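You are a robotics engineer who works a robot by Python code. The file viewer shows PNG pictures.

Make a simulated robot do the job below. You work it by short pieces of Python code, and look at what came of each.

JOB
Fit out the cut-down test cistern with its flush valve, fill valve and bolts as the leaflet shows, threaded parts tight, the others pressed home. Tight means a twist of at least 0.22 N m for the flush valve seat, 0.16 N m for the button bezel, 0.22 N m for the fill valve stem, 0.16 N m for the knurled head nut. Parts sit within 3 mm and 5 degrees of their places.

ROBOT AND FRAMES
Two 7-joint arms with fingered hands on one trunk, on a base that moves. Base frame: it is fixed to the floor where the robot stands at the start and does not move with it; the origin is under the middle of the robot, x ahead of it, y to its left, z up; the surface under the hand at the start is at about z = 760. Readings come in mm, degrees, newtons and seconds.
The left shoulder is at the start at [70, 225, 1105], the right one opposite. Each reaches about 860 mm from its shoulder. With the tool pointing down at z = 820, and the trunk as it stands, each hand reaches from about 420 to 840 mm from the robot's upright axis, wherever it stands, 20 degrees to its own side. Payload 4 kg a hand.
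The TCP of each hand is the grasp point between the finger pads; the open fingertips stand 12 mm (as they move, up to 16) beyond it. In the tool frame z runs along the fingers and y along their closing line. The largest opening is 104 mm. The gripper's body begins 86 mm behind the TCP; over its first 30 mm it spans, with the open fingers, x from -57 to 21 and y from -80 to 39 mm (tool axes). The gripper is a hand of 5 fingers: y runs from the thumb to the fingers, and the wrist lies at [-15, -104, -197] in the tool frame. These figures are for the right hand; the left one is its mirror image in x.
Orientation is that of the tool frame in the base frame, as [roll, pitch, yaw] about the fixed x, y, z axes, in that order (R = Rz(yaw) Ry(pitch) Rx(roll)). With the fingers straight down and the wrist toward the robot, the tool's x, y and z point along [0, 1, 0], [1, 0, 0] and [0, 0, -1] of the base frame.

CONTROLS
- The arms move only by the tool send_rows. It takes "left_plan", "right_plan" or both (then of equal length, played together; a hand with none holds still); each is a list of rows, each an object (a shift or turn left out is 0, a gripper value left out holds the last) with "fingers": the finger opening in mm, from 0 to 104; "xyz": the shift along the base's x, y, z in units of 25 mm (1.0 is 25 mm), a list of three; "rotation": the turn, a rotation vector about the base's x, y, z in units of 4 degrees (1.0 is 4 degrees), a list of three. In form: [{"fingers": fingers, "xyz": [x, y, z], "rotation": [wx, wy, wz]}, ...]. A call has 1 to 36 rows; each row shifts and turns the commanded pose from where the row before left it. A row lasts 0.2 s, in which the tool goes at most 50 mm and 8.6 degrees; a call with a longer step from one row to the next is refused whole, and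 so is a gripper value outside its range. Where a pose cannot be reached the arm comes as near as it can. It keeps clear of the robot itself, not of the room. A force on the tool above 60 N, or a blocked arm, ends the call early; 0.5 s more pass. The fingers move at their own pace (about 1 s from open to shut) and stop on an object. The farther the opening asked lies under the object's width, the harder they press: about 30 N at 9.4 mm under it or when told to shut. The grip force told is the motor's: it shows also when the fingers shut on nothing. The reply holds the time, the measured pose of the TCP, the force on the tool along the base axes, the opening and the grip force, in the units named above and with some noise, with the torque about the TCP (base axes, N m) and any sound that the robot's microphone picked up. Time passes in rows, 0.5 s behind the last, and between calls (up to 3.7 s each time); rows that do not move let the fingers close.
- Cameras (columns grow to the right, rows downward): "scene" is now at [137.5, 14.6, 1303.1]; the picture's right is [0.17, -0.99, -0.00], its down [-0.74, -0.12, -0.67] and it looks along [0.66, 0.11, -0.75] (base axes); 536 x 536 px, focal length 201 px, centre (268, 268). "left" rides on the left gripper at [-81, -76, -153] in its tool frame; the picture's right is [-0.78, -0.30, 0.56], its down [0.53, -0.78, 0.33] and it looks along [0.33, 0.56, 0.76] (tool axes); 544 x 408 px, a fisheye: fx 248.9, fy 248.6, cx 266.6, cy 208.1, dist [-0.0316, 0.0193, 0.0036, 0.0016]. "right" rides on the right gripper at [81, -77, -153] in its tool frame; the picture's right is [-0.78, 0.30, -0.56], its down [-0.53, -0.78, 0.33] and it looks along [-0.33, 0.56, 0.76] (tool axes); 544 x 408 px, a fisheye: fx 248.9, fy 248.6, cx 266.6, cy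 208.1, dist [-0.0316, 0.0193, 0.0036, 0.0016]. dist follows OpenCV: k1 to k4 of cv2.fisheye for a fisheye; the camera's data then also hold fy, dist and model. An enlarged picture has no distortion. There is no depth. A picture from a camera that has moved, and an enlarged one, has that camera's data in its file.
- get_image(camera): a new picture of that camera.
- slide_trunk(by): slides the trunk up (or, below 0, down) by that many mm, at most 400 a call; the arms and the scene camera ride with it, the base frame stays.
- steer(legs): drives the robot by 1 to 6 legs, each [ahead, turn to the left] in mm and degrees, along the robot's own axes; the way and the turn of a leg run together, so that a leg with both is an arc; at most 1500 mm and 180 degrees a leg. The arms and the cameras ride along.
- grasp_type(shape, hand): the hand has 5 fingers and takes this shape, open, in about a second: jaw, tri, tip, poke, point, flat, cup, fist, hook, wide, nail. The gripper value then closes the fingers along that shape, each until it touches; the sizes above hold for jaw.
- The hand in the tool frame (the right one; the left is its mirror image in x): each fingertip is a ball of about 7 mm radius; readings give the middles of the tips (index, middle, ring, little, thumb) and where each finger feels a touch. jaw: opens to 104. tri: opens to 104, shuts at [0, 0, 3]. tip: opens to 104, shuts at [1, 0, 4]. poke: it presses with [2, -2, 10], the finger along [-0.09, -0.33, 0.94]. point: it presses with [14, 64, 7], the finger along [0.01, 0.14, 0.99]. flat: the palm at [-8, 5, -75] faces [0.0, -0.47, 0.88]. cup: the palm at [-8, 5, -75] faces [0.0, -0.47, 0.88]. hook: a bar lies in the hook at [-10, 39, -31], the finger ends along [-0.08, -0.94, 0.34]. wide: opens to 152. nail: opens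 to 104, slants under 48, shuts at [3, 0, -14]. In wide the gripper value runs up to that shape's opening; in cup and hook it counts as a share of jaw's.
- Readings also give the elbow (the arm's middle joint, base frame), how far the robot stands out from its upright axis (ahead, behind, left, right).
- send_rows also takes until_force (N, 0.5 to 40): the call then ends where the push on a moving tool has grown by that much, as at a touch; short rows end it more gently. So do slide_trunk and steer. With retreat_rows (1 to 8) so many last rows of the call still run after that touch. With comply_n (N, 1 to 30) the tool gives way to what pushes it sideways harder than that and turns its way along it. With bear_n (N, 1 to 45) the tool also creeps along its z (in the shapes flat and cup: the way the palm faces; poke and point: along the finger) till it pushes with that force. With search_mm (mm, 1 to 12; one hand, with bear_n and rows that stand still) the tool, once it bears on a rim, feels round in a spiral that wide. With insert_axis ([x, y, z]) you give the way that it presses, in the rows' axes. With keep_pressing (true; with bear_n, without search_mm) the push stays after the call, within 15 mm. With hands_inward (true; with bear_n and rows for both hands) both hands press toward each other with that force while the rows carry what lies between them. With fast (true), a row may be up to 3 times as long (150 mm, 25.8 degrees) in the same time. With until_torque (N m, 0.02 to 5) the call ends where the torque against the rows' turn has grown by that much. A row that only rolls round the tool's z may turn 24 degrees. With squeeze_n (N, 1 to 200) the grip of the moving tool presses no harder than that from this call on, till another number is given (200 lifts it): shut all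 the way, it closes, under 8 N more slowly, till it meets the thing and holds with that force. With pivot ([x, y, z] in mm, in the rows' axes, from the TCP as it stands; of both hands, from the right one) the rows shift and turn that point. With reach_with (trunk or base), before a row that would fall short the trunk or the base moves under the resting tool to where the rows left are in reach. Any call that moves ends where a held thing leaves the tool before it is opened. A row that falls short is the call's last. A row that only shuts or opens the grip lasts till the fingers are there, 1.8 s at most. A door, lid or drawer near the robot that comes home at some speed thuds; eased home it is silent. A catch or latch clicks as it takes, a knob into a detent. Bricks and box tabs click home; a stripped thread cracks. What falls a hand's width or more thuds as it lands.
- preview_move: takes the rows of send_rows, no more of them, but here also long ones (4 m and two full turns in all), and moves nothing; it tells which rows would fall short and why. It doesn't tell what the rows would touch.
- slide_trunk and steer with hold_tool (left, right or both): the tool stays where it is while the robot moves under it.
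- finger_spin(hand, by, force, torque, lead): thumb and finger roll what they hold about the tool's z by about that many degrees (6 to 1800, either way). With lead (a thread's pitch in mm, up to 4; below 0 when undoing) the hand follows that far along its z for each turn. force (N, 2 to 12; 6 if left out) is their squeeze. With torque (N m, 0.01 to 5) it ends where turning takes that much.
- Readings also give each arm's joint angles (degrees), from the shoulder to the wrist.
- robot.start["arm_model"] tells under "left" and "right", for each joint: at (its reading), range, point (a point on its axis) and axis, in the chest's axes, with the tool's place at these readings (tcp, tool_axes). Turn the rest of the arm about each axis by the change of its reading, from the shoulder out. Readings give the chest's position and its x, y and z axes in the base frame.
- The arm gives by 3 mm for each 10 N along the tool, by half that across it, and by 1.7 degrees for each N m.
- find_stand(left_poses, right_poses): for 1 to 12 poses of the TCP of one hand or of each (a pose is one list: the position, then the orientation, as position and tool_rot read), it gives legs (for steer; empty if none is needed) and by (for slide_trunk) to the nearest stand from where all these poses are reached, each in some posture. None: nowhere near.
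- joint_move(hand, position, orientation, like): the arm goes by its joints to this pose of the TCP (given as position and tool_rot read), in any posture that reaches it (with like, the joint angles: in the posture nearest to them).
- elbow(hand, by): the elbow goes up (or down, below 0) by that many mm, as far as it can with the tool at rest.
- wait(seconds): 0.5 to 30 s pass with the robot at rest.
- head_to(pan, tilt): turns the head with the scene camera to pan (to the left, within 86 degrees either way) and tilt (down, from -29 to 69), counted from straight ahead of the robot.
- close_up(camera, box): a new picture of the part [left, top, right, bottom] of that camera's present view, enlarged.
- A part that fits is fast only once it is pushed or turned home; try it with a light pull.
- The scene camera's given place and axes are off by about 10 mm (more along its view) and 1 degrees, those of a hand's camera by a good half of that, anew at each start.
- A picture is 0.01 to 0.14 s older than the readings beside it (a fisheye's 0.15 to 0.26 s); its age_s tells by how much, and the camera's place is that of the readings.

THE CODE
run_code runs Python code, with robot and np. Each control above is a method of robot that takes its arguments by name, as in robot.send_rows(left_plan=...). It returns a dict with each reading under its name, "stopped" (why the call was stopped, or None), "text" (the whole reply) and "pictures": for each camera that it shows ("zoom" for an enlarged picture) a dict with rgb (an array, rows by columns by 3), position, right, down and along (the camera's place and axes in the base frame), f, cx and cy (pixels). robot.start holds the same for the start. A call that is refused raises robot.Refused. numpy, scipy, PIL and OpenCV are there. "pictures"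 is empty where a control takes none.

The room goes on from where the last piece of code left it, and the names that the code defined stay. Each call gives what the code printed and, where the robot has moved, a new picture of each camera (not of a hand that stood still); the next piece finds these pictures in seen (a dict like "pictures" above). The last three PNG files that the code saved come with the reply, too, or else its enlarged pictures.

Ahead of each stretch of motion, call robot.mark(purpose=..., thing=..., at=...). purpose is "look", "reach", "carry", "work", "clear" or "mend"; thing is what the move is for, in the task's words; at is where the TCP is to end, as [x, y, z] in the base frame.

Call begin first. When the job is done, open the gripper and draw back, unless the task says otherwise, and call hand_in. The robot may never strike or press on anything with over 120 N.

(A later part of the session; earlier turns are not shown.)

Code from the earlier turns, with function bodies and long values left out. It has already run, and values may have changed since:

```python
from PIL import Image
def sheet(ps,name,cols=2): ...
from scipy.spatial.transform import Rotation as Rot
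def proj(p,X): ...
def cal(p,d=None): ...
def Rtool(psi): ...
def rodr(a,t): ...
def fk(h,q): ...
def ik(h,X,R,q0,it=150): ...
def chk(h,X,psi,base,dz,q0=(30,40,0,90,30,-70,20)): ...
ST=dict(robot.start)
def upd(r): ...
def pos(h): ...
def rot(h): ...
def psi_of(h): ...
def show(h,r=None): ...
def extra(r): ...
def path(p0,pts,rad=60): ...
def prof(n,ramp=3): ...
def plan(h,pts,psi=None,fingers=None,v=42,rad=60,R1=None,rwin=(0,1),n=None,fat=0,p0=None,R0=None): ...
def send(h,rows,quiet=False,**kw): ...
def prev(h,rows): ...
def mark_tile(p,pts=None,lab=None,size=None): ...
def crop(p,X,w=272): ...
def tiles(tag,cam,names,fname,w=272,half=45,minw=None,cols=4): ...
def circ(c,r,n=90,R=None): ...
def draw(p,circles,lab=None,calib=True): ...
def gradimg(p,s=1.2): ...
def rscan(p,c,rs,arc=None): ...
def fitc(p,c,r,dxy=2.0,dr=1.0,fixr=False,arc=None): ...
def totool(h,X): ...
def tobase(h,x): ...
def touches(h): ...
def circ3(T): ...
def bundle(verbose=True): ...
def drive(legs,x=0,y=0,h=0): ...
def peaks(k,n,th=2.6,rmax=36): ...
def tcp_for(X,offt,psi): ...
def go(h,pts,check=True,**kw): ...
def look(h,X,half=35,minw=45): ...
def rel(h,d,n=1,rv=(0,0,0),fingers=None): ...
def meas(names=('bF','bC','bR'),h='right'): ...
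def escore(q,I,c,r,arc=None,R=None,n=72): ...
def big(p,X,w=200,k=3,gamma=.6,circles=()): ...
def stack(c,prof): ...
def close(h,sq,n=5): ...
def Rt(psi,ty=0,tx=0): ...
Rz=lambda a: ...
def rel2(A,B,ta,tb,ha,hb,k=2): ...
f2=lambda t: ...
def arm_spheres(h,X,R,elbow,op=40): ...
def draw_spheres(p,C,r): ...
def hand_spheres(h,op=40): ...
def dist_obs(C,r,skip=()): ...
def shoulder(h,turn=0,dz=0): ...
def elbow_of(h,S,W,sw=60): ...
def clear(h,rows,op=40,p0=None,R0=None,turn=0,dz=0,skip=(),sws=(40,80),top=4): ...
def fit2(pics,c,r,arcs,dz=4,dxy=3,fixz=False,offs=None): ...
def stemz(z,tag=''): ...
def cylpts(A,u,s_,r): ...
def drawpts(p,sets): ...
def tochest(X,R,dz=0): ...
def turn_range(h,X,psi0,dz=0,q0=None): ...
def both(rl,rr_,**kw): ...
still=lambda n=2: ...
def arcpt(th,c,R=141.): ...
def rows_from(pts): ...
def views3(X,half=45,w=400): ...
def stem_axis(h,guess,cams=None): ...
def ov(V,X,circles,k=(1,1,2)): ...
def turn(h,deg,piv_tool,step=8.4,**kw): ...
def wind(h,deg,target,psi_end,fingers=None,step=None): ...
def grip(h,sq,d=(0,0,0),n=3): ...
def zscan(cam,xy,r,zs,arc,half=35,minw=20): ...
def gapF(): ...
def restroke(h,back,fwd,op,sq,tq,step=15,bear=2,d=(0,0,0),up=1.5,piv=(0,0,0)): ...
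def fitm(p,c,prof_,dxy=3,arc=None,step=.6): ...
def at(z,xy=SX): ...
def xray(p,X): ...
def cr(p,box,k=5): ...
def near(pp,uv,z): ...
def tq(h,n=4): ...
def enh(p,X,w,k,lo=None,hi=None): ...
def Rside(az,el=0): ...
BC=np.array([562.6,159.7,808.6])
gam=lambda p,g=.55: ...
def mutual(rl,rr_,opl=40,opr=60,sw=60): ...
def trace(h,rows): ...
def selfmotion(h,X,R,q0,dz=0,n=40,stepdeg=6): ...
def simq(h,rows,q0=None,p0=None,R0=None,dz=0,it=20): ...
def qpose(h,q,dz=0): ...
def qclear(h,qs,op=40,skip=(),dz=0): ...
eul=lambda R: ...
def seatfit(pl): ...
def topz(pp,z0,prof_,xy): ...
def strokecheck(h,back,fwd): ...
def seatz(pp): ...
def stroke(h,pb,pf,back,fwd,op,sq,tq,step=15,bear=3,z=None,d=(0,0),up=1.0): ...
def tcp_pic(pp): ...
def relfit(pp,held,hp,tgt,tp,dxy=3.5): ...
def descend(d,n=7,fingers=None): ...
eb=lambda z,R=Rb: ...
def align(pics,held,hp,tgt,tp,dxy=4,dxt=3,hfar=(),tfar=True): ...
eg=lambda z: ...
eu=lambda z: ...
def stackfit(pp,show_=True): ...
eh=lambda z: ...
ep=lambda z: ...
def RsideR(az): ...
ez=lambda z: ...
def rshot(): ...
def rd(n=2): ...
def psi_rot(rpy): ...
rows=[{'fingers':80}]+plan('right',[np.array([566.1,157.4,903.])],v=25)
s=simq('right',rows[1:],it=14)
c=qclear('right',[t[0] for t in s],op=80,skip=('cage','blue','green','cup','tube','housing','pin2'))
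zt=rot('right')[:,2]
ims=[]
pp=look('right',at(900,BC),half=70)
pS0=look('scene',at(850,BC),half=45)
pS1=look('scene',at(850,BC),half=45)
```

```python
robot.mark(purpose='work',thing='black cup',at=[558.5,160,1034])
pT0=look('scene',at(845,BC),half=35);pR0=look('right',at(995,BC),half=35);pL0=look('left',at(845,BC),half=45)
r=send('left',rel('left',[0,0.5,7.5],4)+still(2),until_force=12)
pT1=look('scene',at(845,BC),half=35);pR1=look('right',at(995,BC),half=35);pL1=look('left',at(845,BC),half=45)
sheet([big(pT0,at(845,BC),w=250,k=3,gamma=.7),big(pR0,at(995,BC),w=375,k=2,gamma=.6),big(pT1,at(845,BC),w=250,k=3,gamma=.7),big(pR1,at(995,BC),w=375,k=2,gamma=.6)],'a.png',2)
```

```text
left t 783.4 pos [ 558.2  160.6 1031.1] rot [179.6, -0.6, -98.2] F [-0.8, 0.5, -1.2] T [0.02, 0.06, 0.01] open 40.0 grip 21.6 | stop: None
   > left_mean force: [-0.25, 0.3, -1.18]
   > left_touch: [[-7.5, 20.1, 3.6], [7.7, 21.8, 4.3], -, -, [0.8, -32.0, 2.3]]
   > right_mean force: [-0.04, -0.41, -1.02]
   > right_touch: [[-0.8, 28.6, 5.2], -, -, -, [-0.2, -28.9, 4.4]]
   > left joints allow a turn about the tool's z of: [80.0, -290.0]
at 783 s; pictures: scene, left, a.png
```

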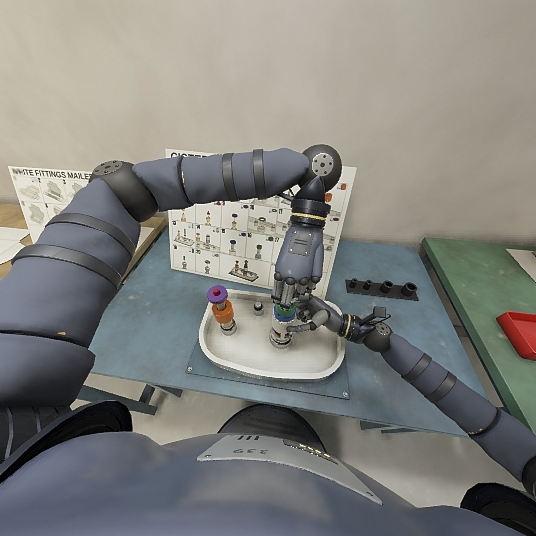

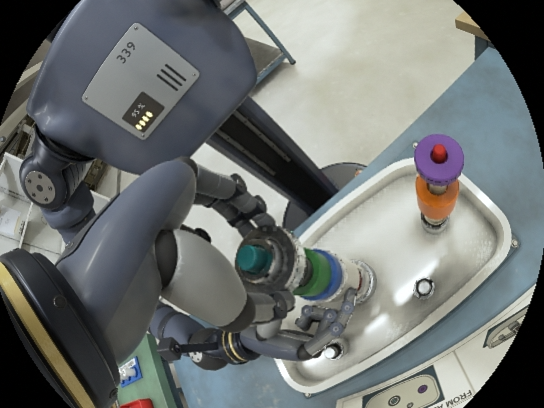

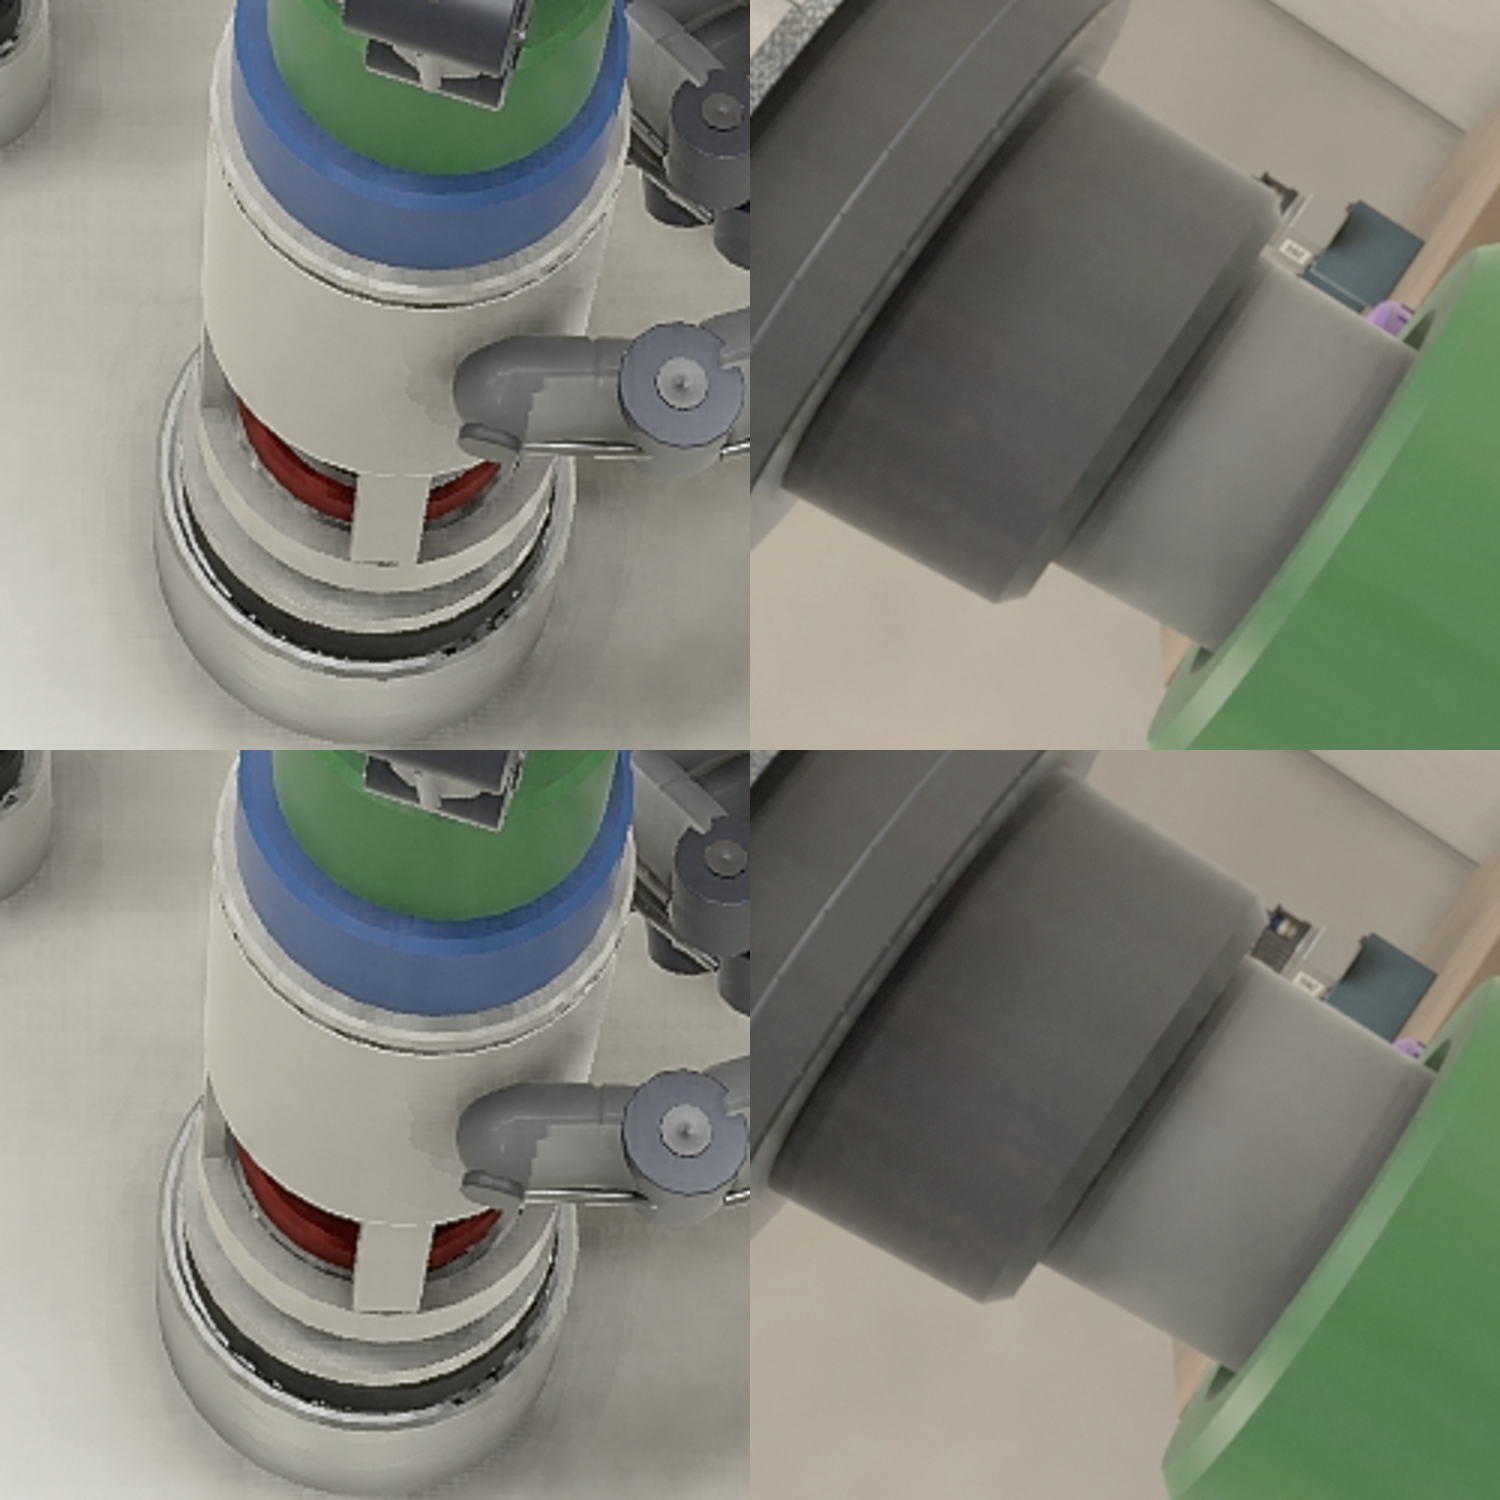

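```python
ps=look('scene',at(900,BC),half=100);pr=look('right',at(960,BC),half=80);pl=look('left',at(900,BC),half=90)
def azs(pp,w):
    cp_=np.array(cal(pp)['position']);az=np.degrees(np.arctan2(cp_[1]-BC[1],cp_[0]-BC[0]));return (az-w,az+w)
b,q=fitm(ps,BC,[(0,33,azs(ps,80)),(0,31.5,azs(ps,80)),(10.4,30,azs(ps,80))],dxy=2);print('boss',b,q)
im=stackfit(ps)
sheet([im,big(pr,at(960,BC),w=500,k=2,gamma=.8)],'a.png',2)
sheet([big(pl,at(900,BC),w=500,k=2,gamma=.8)],'b.png',1)
```

```text
boss [563.31 159.85 808.6 ] 7.606510008689351
boss [563.3 159.9 808.6] cage [563.2 156.4 932. ] blue [565.6 157.6 950.8] green [565.6 156.8 978.1]
at 783 s; pictures: a.png, b.png
```

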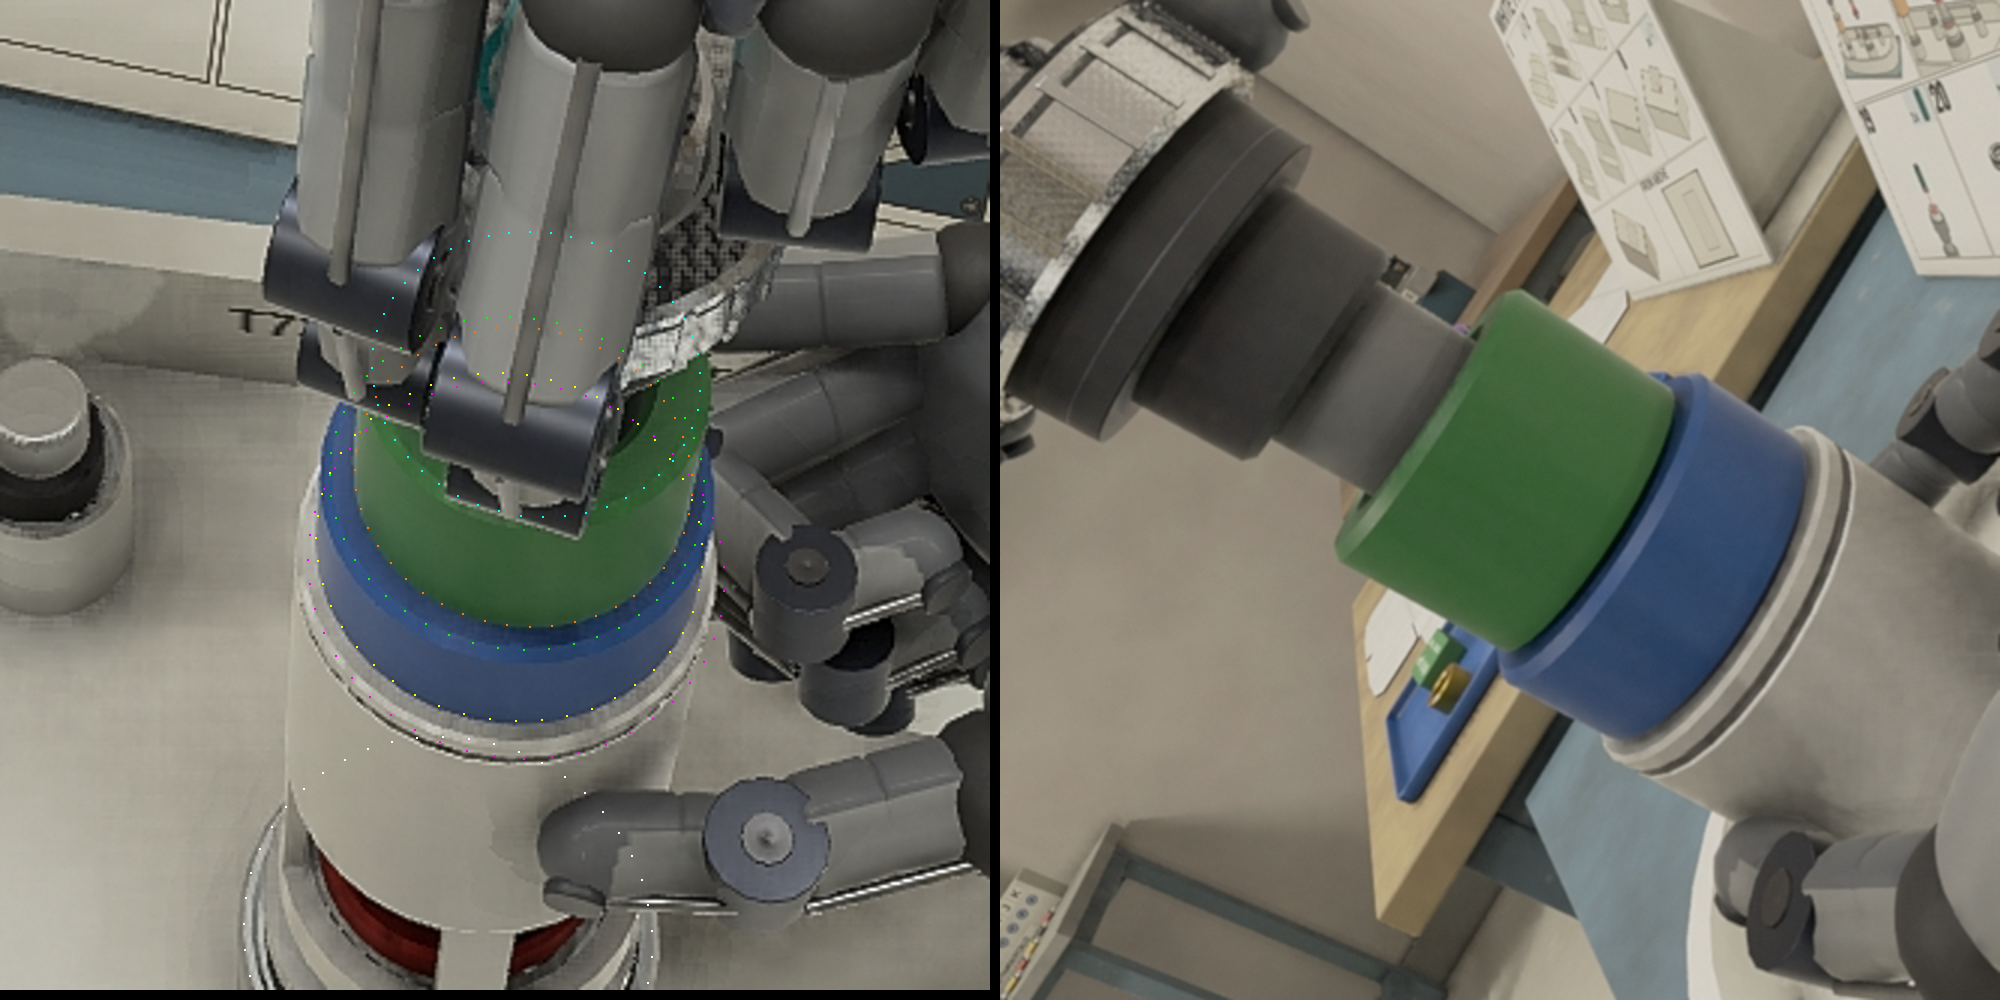

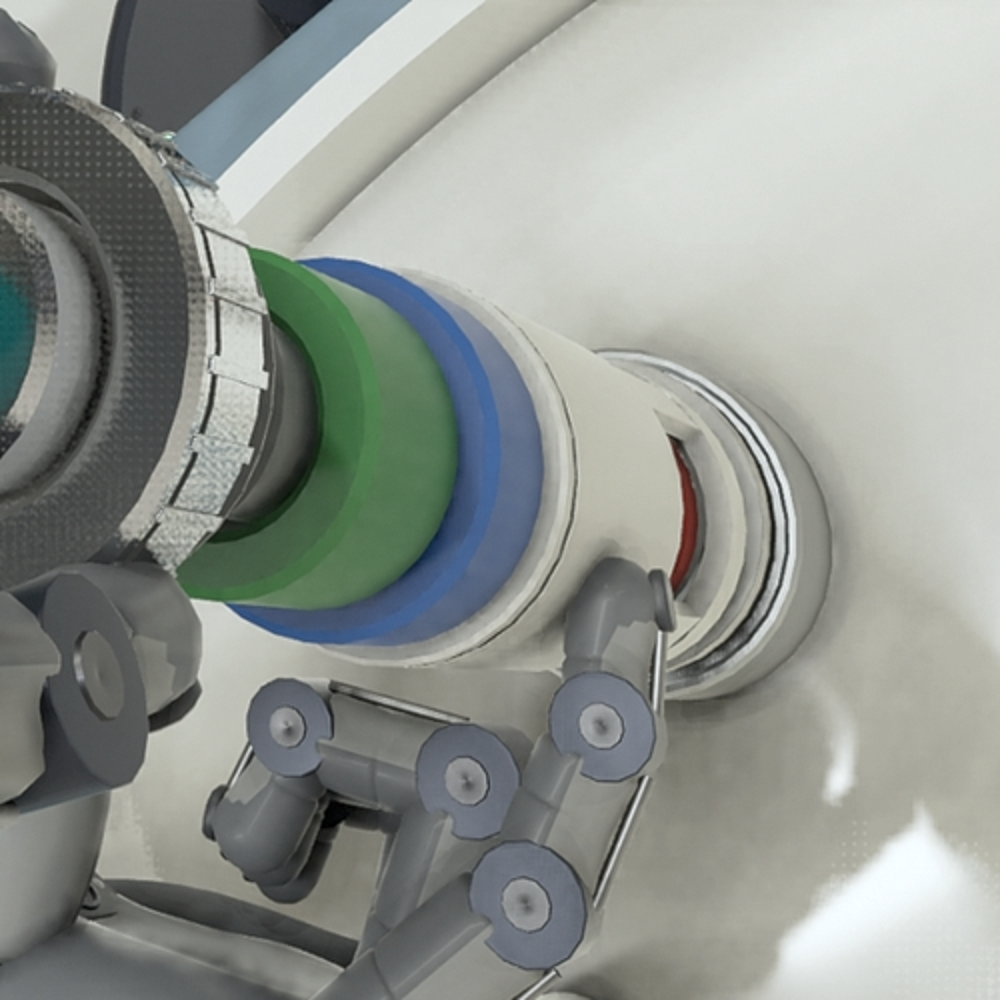

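```python
robot.mark(purpose='mend',thing='flush valve cage',at=[565.8,155.5,902])
r=send('left',rel('left',[-0.5,0.5,-6],6),until_force=2.5)
r=send('right',[{'fingers':0}]+rel('right',[-0.8,2.0,0],2)+rel('right',[0,0,-10],10)+still(2),until_force=7,squeeze_n=14)
print('left F',ST['left_contact_force'])
ps=look('scene',at(900,BC),half=100);pr=look('right',at(960,BC),half=80)
sheet([stackfit(ps),big(pr,at(960,BC),w=500,k=2,gamma=.8)],'a.png',2)
```

```text
left t 785.4 pos [ 558.9  161.3 1027.3] rot [179.6, -0.6, -98.2] F [0.3, 0.0, 0.3] T [-0.01, 0.0, 0.01] open 40.0 grip 20.8 | stop: stopped in row 6 (left hand): the force on the tool changed by as much as was asked; the commanded pose now lies on the row's line, as far along as the tool got
   > left_touch: [[-6.7, 19.9, 3.6], [7.9, 21.1, 4.2], -, -, [0.2, -32.1, 2.5]]
   > right_touch: [[-0.9, 28.6, 3.8], -, -, -, [0.4, -29.3, 4.5]]
   > left joints allow a turn about the tool's z of: [80.0, -280.0]
   > stopped in row 6 (left hand): the force on the tool changed by as much as was asked; the commanded pose now lies on the row's line, as far along as the tool got
right t 788.8 pos [566.6 155.5 901. ] rot [80.7, -89.6, -145.8] F [0.5, -0.5, 6.5] T [0.01, -0.05, -0.01] open 49.5 grip 14.1 | stop: None
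   > left_mean force: [-0.06, 0.56, 0.5]
   > left_touch: [[-7.0, 20.1, 4.1], [8.1, 20.9, 4.8], -, -, [0.2, -31.6, 2.9]]
   > right_mean force: [0.65, -0.78, 5.44]
   > right_touch: [[0.9, 27.5, 5.2], -, -, -, [2.1, -28.9, 4.3]]
   > right joints allow a turn about the tool's z of: [190.0, -160.0]
   > heard: snap
left F [0.4, -0.6, 0.4]
boss [563.3 159.9 808.6] cage [563.3 160.  925.5] blue [564.9 159.7 944.3] green [565.  159.2 971.6]
at 789 s; pictures: scene, right, left, a.png
```

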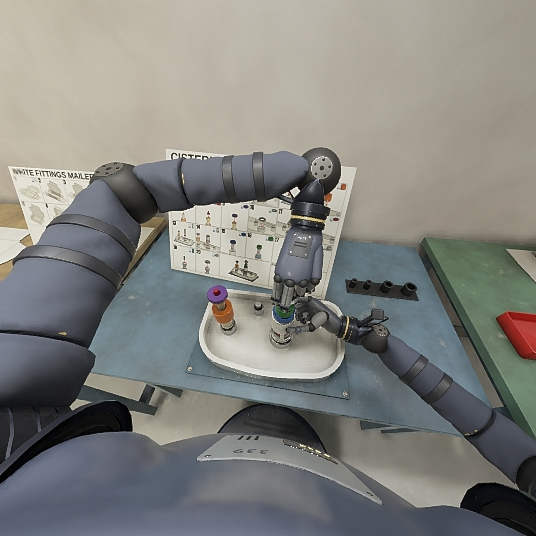

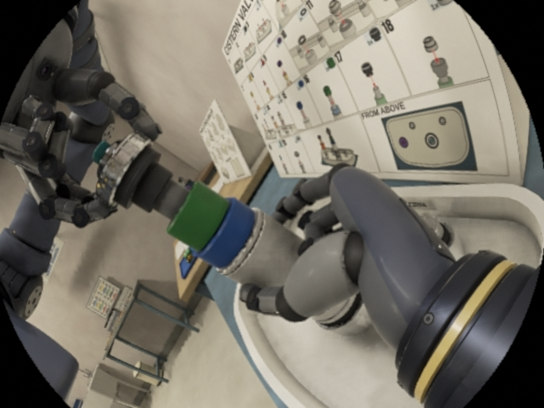

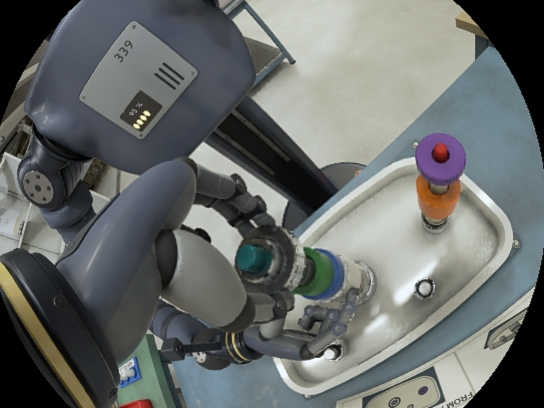

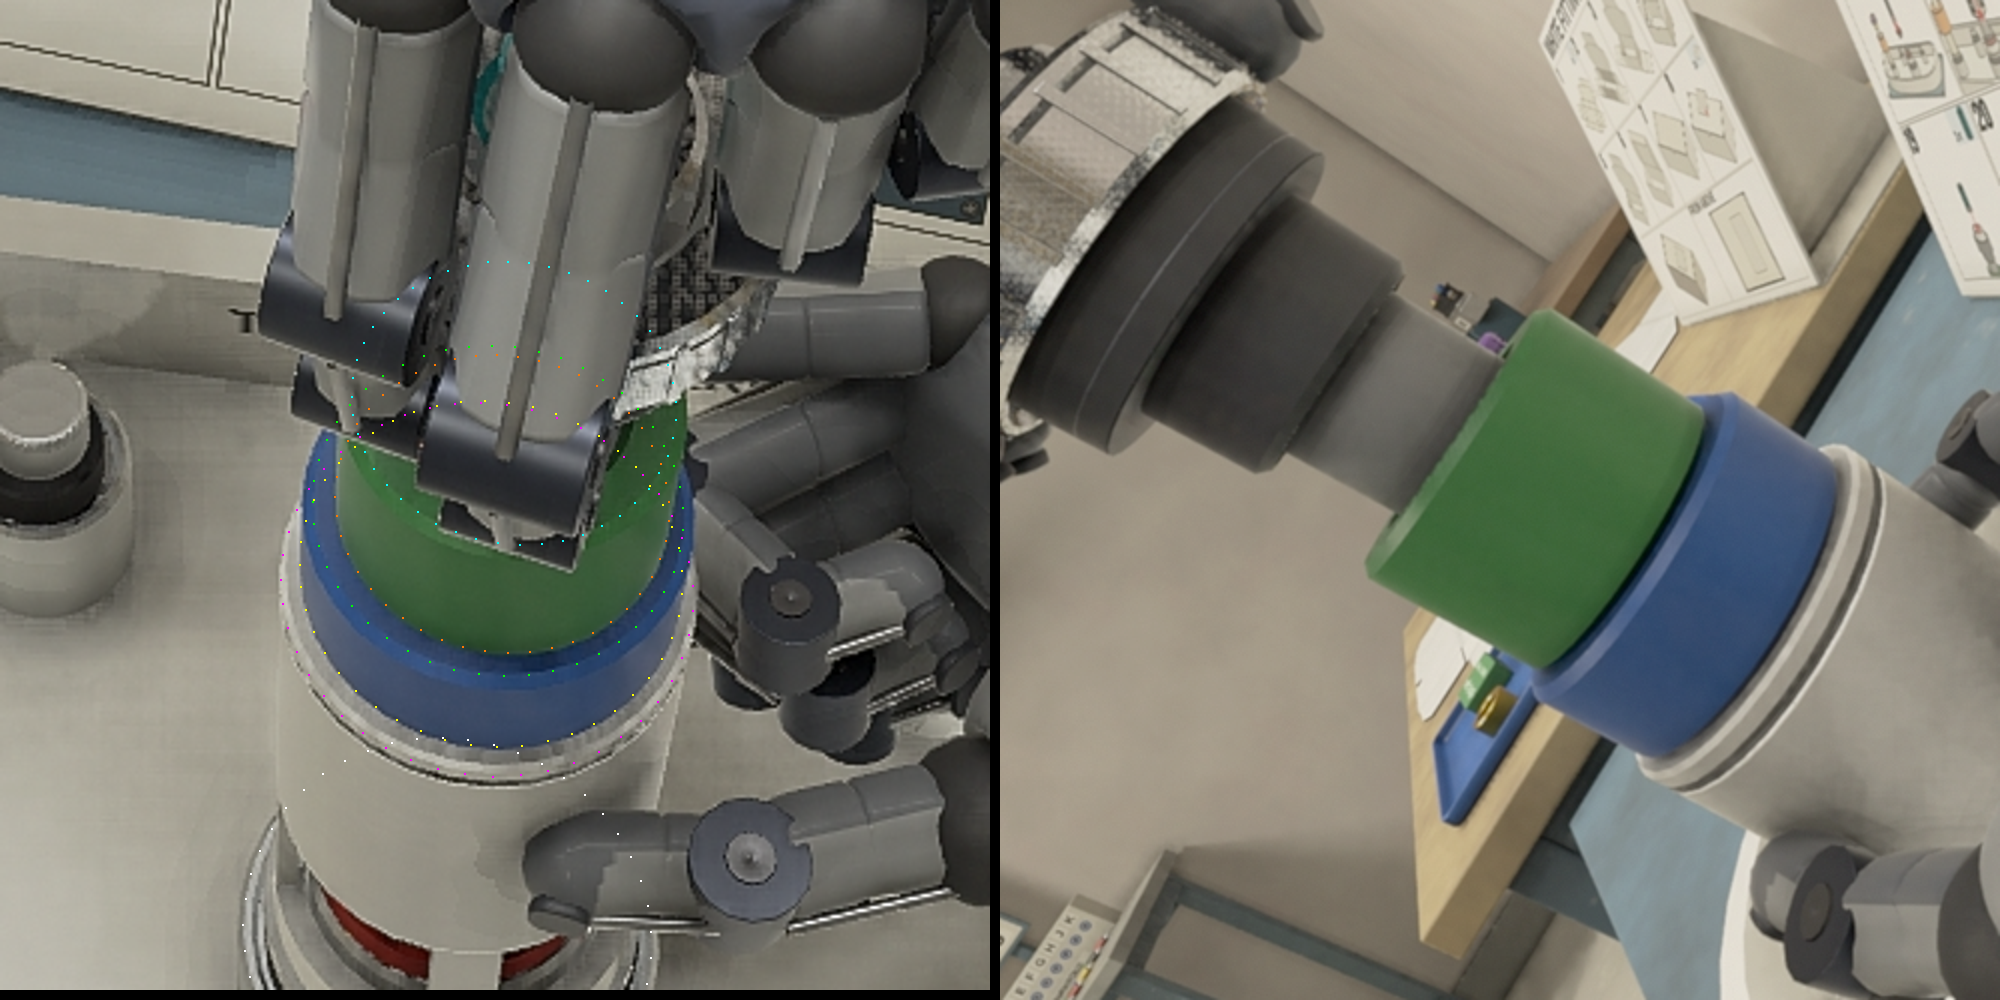

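```python
from scipy.ndimage import map_coordinates,gaussian_filter1d
AX=np.array([563.3,159.9])
def rect(pp,z0,z1,w=36,res=.1,ax=AX):
    q=cal(pp);cp_=np.array(q['position']);d=np.array([ax[0]-cp_[0],ax[1]-cp_[1],0]);D=np.linalg.norm(d);d/=D;u=np.array([d[1],-d[0],0])
    S=np.arange(-w,w+res/2,res);Z=np.arange(z1,z0,-res)
    P=np.array([ax[0],ax[1],0])+S[None,:,None]*u+Z[:,None,None]*np.array([0,0,1.])
    uv=proj(q,P.reshape(-1,3));im=np.asarray(pp['rgb']).astype(float)
    out=np.stack([map_coordinates(im[...,k],[uv[:,1],uv[:,0]],order=1) for k in range(3)],-1).reshape(len(Z),len(S),3)
    return out,S,Z,u,D
def sil(R_,zlo,zhi,r,win=3):
    out,S,Z,u,D=R_;m=out[(Z>=zlo)&(Z<=zhi)];g=np.linalg.norm(gaussian_filter1d(m,2.0,axis=1,order=1),axis=2).mean(0)
    re=r/np.sqrt(1-(r/D)**2);e=[]
    for sg in(-1,1):
        k=np.where(np.abs(S-sg*re)<win)[0];e.append(S[k[g[k].argmax()]])
    return round((e[0]+e[1])/2,2),round((e[1]-e[0])/2,2),round(re,2)
pr=look('right',at(965,BC),half=60);RR=rect(pr,900,1035)
print('u',RR[3].round(2),'D',RR[4])
Image.fromarray((255*(RR[0]/255)**.8).astype('uint8')).save('a.png')
for n,a,b_,r_ in(('cage',912,920,29),('blue',930,940,26.2),('green',950,968,22.2),('tube',978,988,12.7),('neck',996,1003,16.8),('cup',1010,1016,22.9)):
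    print(n,sil(RR,a,b_,r_))
```

```text
u [ 1. -0.  0.] D 181.32664226675678
cage (np.float64(-0.8), np.float64(27.2), np.float64(29.38))
blue (np.float64(0.9), np.float64(26.6), np.float64(26.48))
green (np.float64(0.35), np.float64(22.35), np.float64(22.37))
tube (np.float64(0.2), np.float64(12.9), np.float64(12.73))
neck (np.float64(-0.35), np.float64(16.95), np.float64(16.87))
cup (np.float64(-0.5), np.float64(23.4), np.float64(23.08))
at 789 s; pictures: a.png
```

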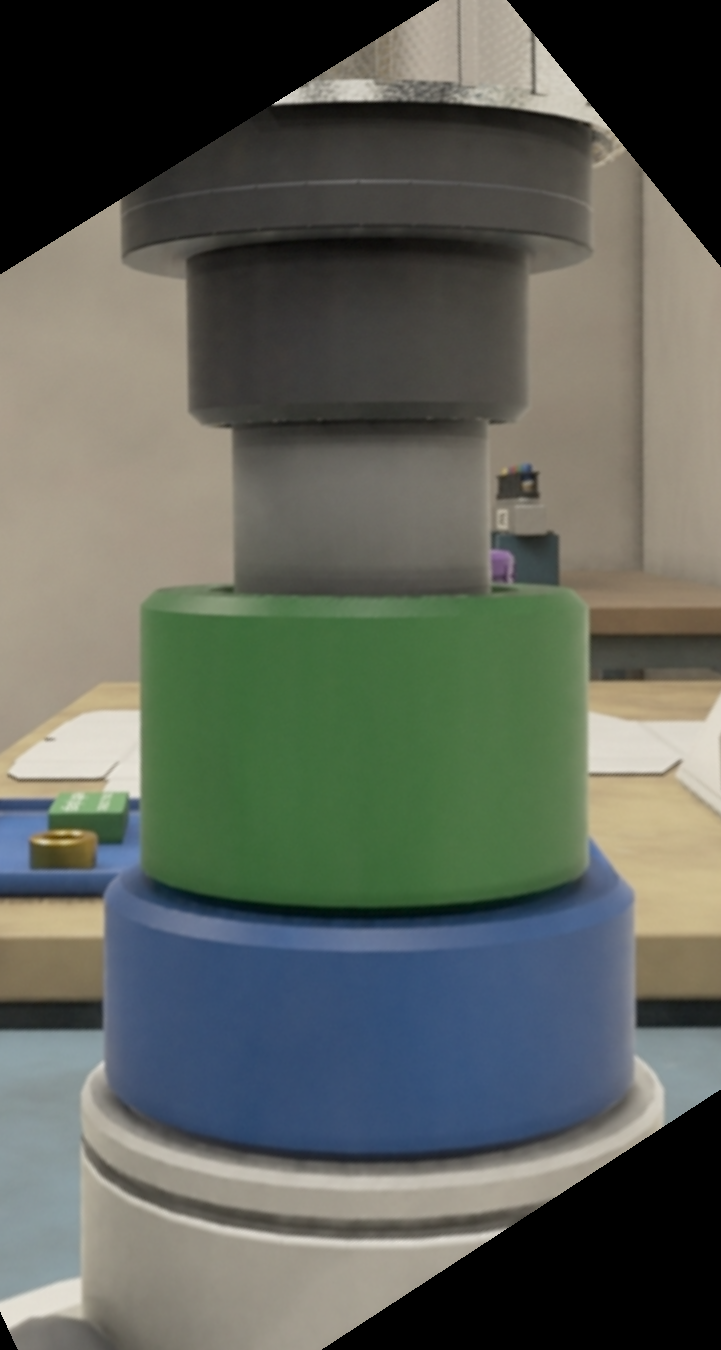

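```python
robot.mark(purpose='clear',thing='button bezel',at=[562,161,1028])
r=send('left',[{'fingers':0}]*2,squeeze_n=2.5)
yt=rot('left')[:,1]
r=send('left',rel('left',-4*yt,2,fingers=82)+[{'fingers':82}])
print('right F',ST['right_contact_force'],ST['left_fingertips'])
pr=look('right',at(975,BC),half=70);RR=rect(pr,900,1060)
Image.fromarray((255*(RR[0]/255)**.8).astype('uint8')).save('a.png')
for n,a,b_,r_ in(('cage',917,922,29),('blue',930,940,26.2),('green',950,968,22.2),('tube',978,988,12.7),('neck',996,1003,16.8),('cup',1010,1016,22.9)):
    print(n,sil(RR,a,b_,r_))
```

```text
left t 789.7 pos [ 556.8  159.5 1027.8] rot [179.7, -0.6, -98.0] F [-0.1, 1.3, 1.2] T [0.03, -0.02, -0.01] open 43.8 grip 3.8 | stop: None
   > left_mean force: [-0.15, 0.42, 0.62]
   > left_touch: [[-6.1, 20.1, 3.3], [6.9, 19.8, 4.9], -, -, [1.2, -32.8, 2.8]]
   > right_mean force: [-0.08, -0.95, 5.48]
   > right_touch: [[1.3, 28.2, 4.6], -, -, -, [1.8, -28.9, 4.0]]
   > left joints allow a turn about the tool's z of: [80.0, -280.0]
left t 790.8 pos [ 560.8  159.  1028.7] rot [179.7, -0.6, -98.0] F [0.4, -0.1, 0.7] T [0.0, -0.02, 0.0] open 85.3 grip 0.2 | stop: None
   > right_touch: [[0.4, 28.4, 5.2], -, -, -, [2.3, -28.6, 4.0]]
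   > left joints allow a turn about the tool's z of: [80.0, -290.0]
right F [-0.6, -0.8, 5.6] [[-8.4, 47.6, 3.6], [7.9, 48.1, 3.6], [24.5, -7.3, -59.7], [36.8, -7.2, -65.3], [-0.1, -51.7, 3.0]]
cage (np.float64(0.1), np.float64(27.6), np.float64(29.38))
blue (np.float64(1.05), np.float64(26.65), np.float64(26.48))
green (np.float64(1.05), np.float64(22.35), np.float64(22.37))
tube (np.float64(1.4), np.float64(12.8), np.float64(12.73))
neck (np.float64(1.15), np.float64(16.85), np.float64(16.87))
cup (np.float64(1.15), np.float64(23.15), np.float64(23.08))
at 791 s; pictures: scene, left, a.png
```

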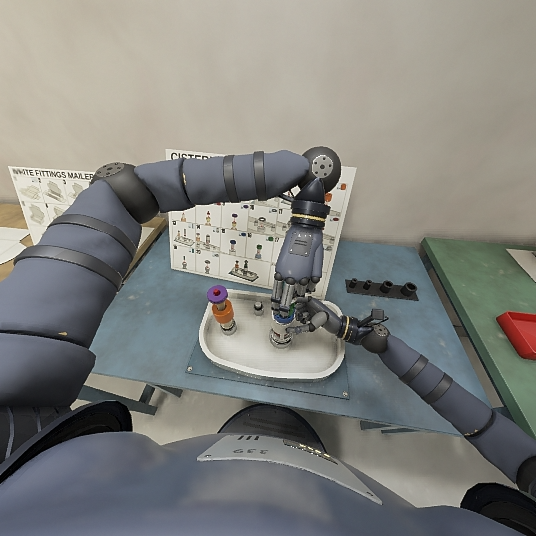

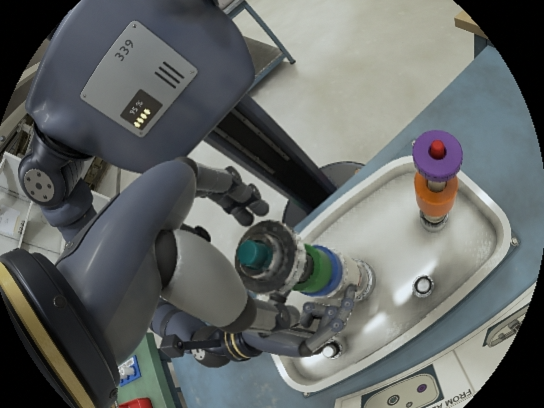

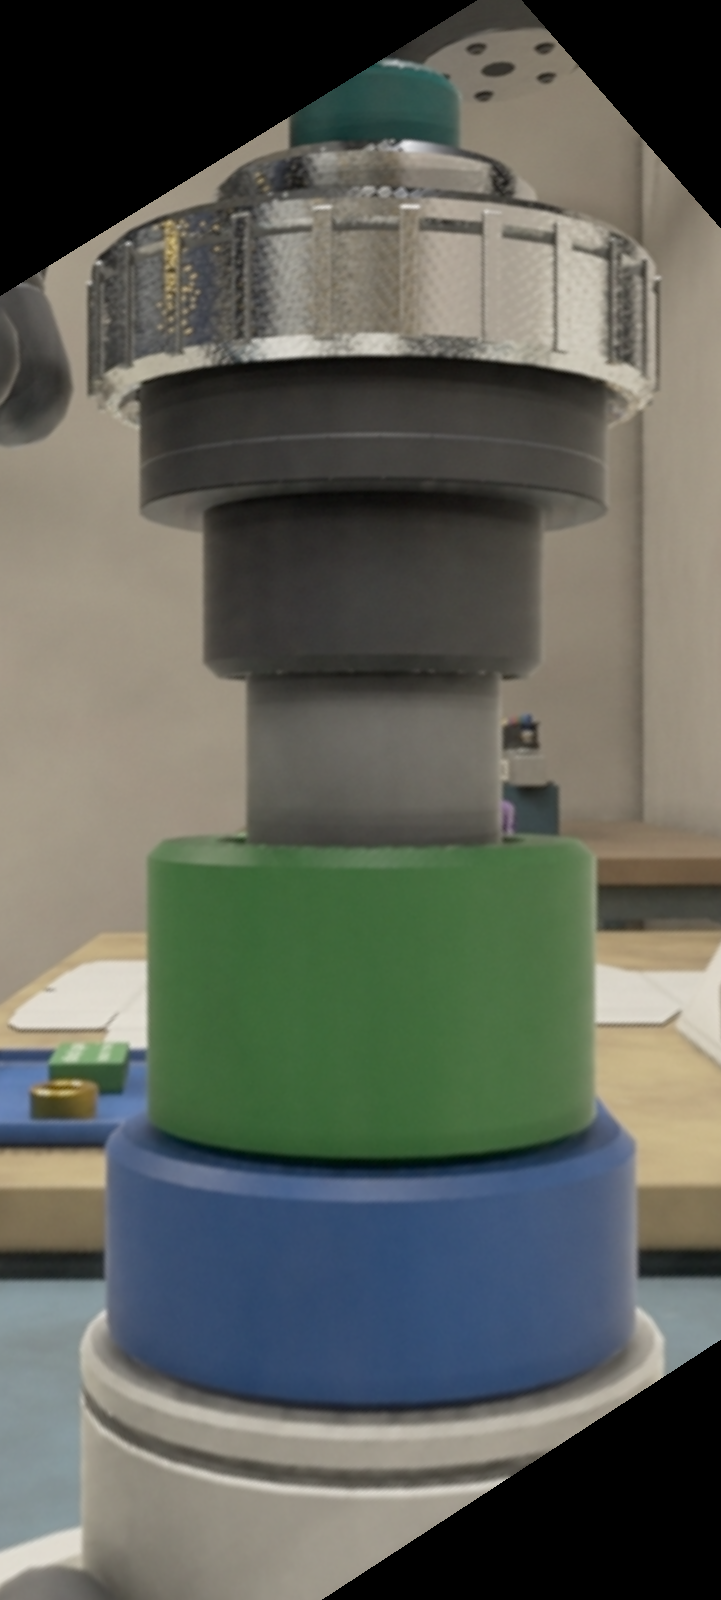

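```python
p0=pos('left')
rl=plan('left',[np.array([p0[0],p0[1],1105.]),np.array([520.,400.,1120.])],psi=-100,rwin=(0.3,1),rad=30,v=35)
print(len(rl),robot.preview_move(left_plan=rl)['text'][:200])
s=simq('left',rl,it=14)
for t in s: print(t[3].round(0),t[0].round(0),round(t[1],1),t[2].round(0))
print(qclear('left',[t[0] for t in s],op=85))
print(Rot.from_matrix(Rtool(-100)@rot('left').T).as_rotvec(degrees=True))
```

```text
20 every row is in reach
left fingertips at the last pose, as now bent (base frame): [[505.0, 355.0, 1116.0], [522.0, 352.0, 1116.0], [547.0, 404.0, 1179.0], [559.0, 401.0, 1185.0], [531.0, 452.0, 1117.0
[ 561.  159. 1033.] [  95.   15.  -86.   94.  132. -104. -101.] 0.0 [ 594.  433. 1202.]
[ 561.  159. 1043.] [  96.   15.  -85.   94.  133. -104. -101.] 0.0 [ 594.  433. 1208.]
[ 561.  159. 1059.] [  97.   14.  -84.   93.  134. -106. -100.] 0.0 [ 593.  431. 1216.]
[ 561.  159. 1077.] [  99.   14.  -83.   92.  136. -107. -100.] 0.0 [ 592.  430. 1226.]
[ 560.  163. 1094.] [ 100.   15.  -82.   92.  138. -108.  -99.] 0.0 [ 590.  433. 1234.]
[ 558.  177. 1105.] [ 101.   17.  -81.   94.  139. -109.  -98.] 0.0 [ 586.  445. 1239.]
[ 555.  194. 1107.] [ 101.   21.  -81.   96.  140. -108.  -96.] 0.0 [ 580.  467. 1239.]
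[ 552.  212. 1108.] [ 102.   26.  -81.  100.  141. -105.  -91.] 0.0 [ 571.  495. 1239.]
[ 549.  230. 1109.] [ 102.   31.  -82.  103.  142. -102.  -87.] 0.0 [ 558.  522. 1238.]
[ 546.  247. 1110.] [103.  36. -82. 106. 142. -99. -83.] 0.0 [ 544.  548. 1237.]
[ 543.  265. 1112.] [103.  41. -82. 109. 143. -97. -79.] 0.0 [ 526.  573. 1236.]
[ 540.  282. 1113.] [104.  47. -82. 111. 143. -95. -75.] 0.0 [ 506.  597. 1234.]
[ 537.  300. 1114.] [105.  52. -82. 114. 142. -93. -71.] 0.0 [ 484.  619. 1231.]
[ 534.  317. 1115.] [105.  57. -82. 116. 142. -91. -67.] 0.0 [ 461.  638. 1228.]
[ 531.  335. 1116.] [106.  63. -83. 118. 141. -90. -63.] 0.0 [ 436.  655. 1224.]
[ 528.  353. 1117.] [107.  68. -83. 120. 141. -89. -59.] 0.0 [ 411.  670. 1219.]
[ 525.  370. 1118.] [108.  73. -83. 121. 140. -88. -55.] 0.0 [ 385.  681. 1213.]
[ 522.  386. 1119.] [109.  77. -82. 122. 139. -87. -52.] 0.0 [ 361.  690. 1206.]
[ 521.  396. 1120.] [110.  80. -82. 123. 138. -87. -50.] 0.0 [ 347.  694. 1202.]
[ 520.  400. 1120.] [110.  81. -82. 123. 137. -87. -49.] 0.0 [ 341.  695. 1200.]
[('cup', (17, 0, 22)), ('housing', (24, 0, 22)), ('pin2', (31, 1, 22)), ('tube', (35, 0, 22))]
[ 0.73  0.12 88.  ]
at 791 s; pictures: scene
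```

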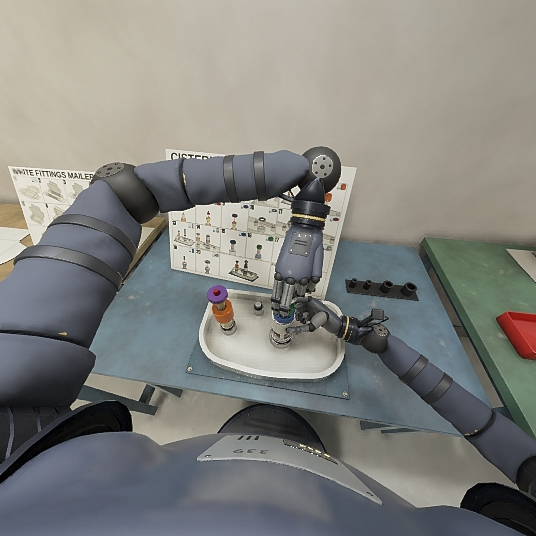

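```python
p0=pos('left')
rl=plan('left',[np.array([p0[0],p0[1],1105.]),np.array([530.,320.,1120.])],psi=-120,rwin=(0.35,1),rad=30,v=35)
assert robot.preview_move(left_plan=rl)['text'].startswith('every row')
robot.mark(purpose='clear',thing='button bezel',at=[530,320,1120])
r=send('left',rl)
robot.mark(purpose='work',thing='flush valve cage',at=[566.5,155.5,903])
pS0=look('scene',at(850,BC),half=45)
for k in range(3):
    r=send('right',rel('right',[0,0,[3.0,1.2,1.0][k]],2)+still(2))
    if 'heard' in r['text'] or ST['right_mean force'][2]<-2.8: break
pS1=look('scene',at(850,BC),half=45)
sheet([big(pS0,at(850,BC),w=400,k=2,gamma=.8),big(pS1,at(850,BC),w=400,k=2,gamma=.8)],'a.png',2)
```

```text
left t 794.6 pos [ 530.5  320.3 1118.3] rot [179.9, 0.0, -30.0] F [-0.3, -0.4, -0.2] T [0.02, 0.01, 0.01] open 82.5 grip 0.2 | stop: None
   > right_touch: [[1.4, 28.0, 5.1], -, -, -, [1.9, -28.3, 4.1]]
   > left joints allow a turn about the tool's z of: [130.0, -80.0]
right t 795.4 pos [566.2 155.  902.5] rot [78.2, -89.8, -143.4] F [-0.6, -2.3, 2.9] T [-0.03, 0.07, 0.03] open 49.2 grip 13.8 | stop: None
   > left_mean force: [-0.03, -0.05, 0.15]
   > right_mean force: [-0.56, -2.86, 2.33]
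   > right_touch: [[0.3, 28.3, 5.0], -, -, -, [1.4, -28.8, 4.3]]
   > right joints allow a turn about the tool's z of: [190.0, -160.0]
right t 796.3 pos [565.9 154.9 902.6] rot [67.3, -89.9, -132.5] F [1.8, -1.3, 2.1] T [0.0, 0.04, 0.02] open 49.3 grip 14.3 | stop: None
   > left_mean force: [0.26, 0.01, 0.13]
   > right_mean force: [1.53, -2.11, 1.79]
   > right_touch: [[1.6, 27.9, 5.4], -, -, -, [1.2, -27.6, 3.9]]
   > right joints allow a turn about the tool's z of: [190.0, -160.0]
right t 797.2 pos [567.  155.9 904.4] rot [-99.1, -89.9, 34.1] F [0.3, -2.7, -2.9] T [-0.04, 0.05, 0.05] open 49.3 grip 13.8 | stop: None
   > left_mean force: [-0.39, 0.23, 0.26]
   > right_mean force: [0.46, -2.28, -2.04]
   > right_touch: [[0.2, 27.9, 4.8], -, -, -, [-0.4, -28.2, 3.6]]
   > right joints allow a turn about the tool's z of: [190.0, -160.0]
at 797 s; pictures: scene, left, a.png
```

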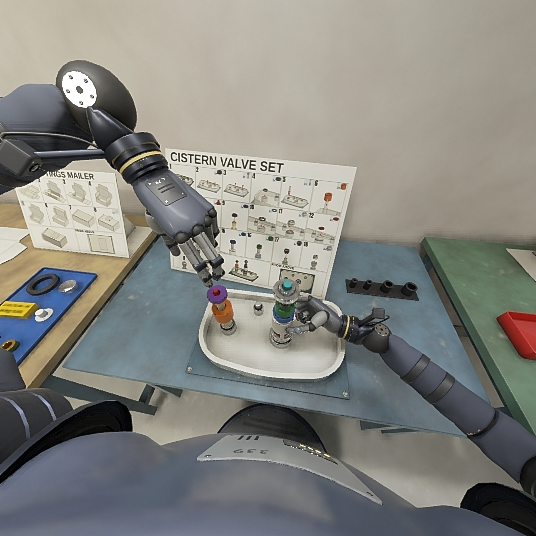

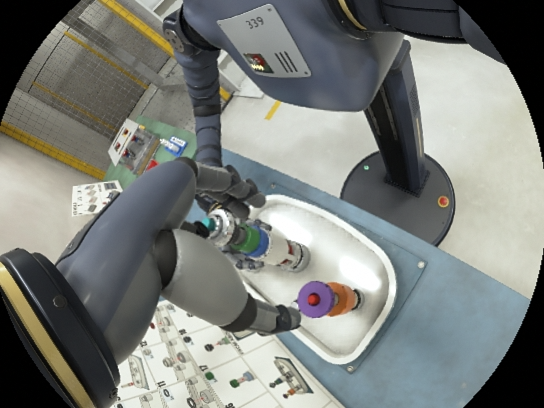

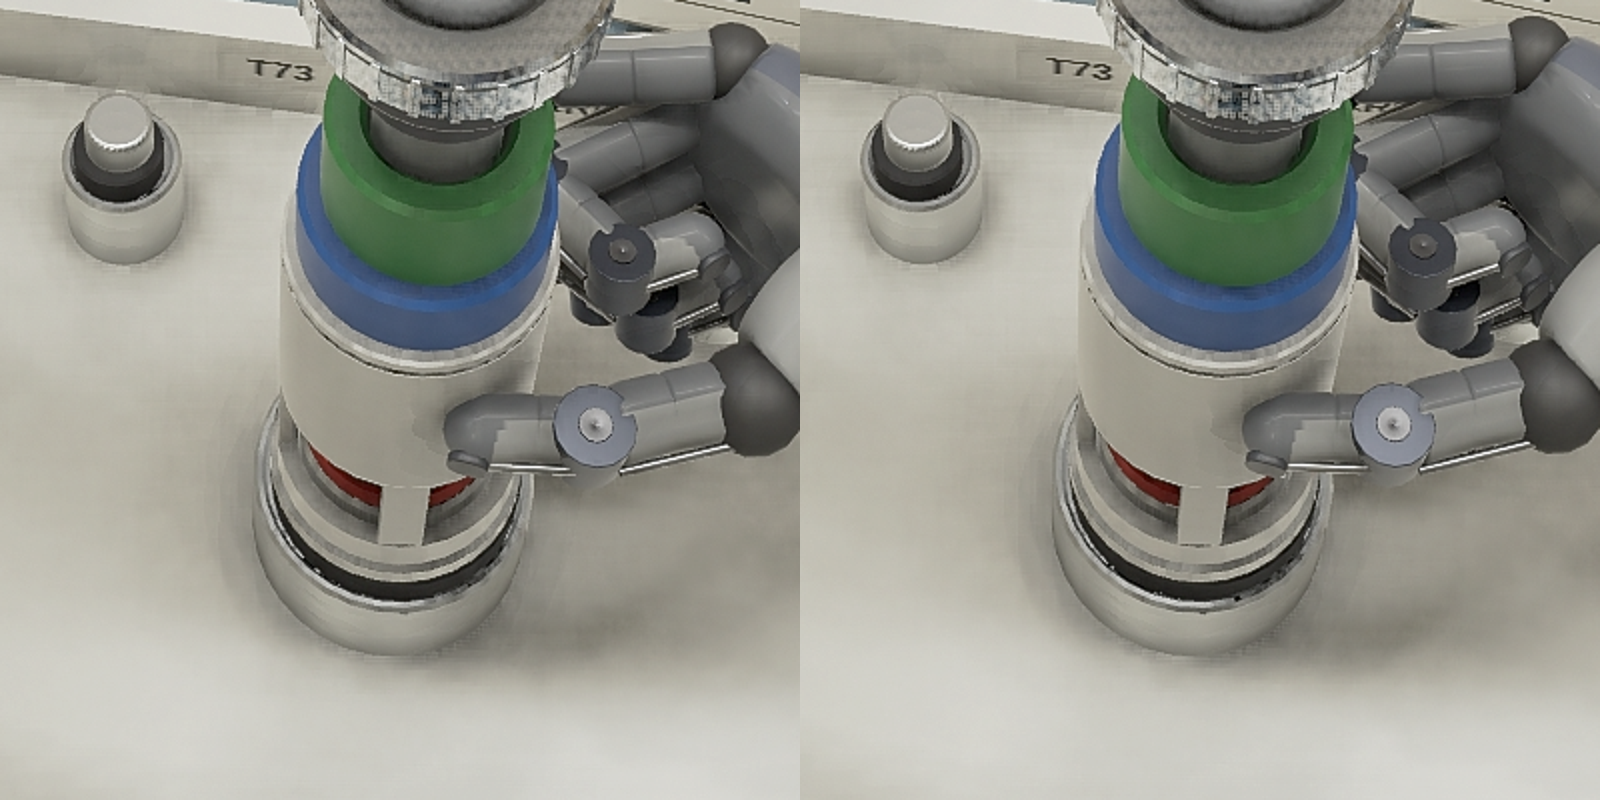

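```python
r=send('right',rel('right',[0.1,-1.0,0.7],2)+still(3))
pS2=look('scene',at(850,BC),half=45)
sheet([big(pS0,at(850,BC),w=400,k=2,gamma=.8),big(pS2,at(850,BC),w=400,k=2,gamma=.8)],'a.png',2)
```

```text
right t 798.3 pos [567.3 155.5 904. ] rot [138.4, -89.9, 156.7] F [-0.7, -1.0, -1.7] T [-0.03, 0.07, 0.04] open 48.7 grip 14.0 | stop: None
   > left_mean force: [0.06, -0.35, 0.02]
   > right_mean force: [-0.16, -0.54, -1.71]
   > right_touch: [[0.7, 27.3, 5.1], -, -, -, [0.0, -27.5, 3.3]]
   > right joints allow a turn about the tool's z of: [190.0, -160.0]
at 798 s; pictures: scene, a.png
```

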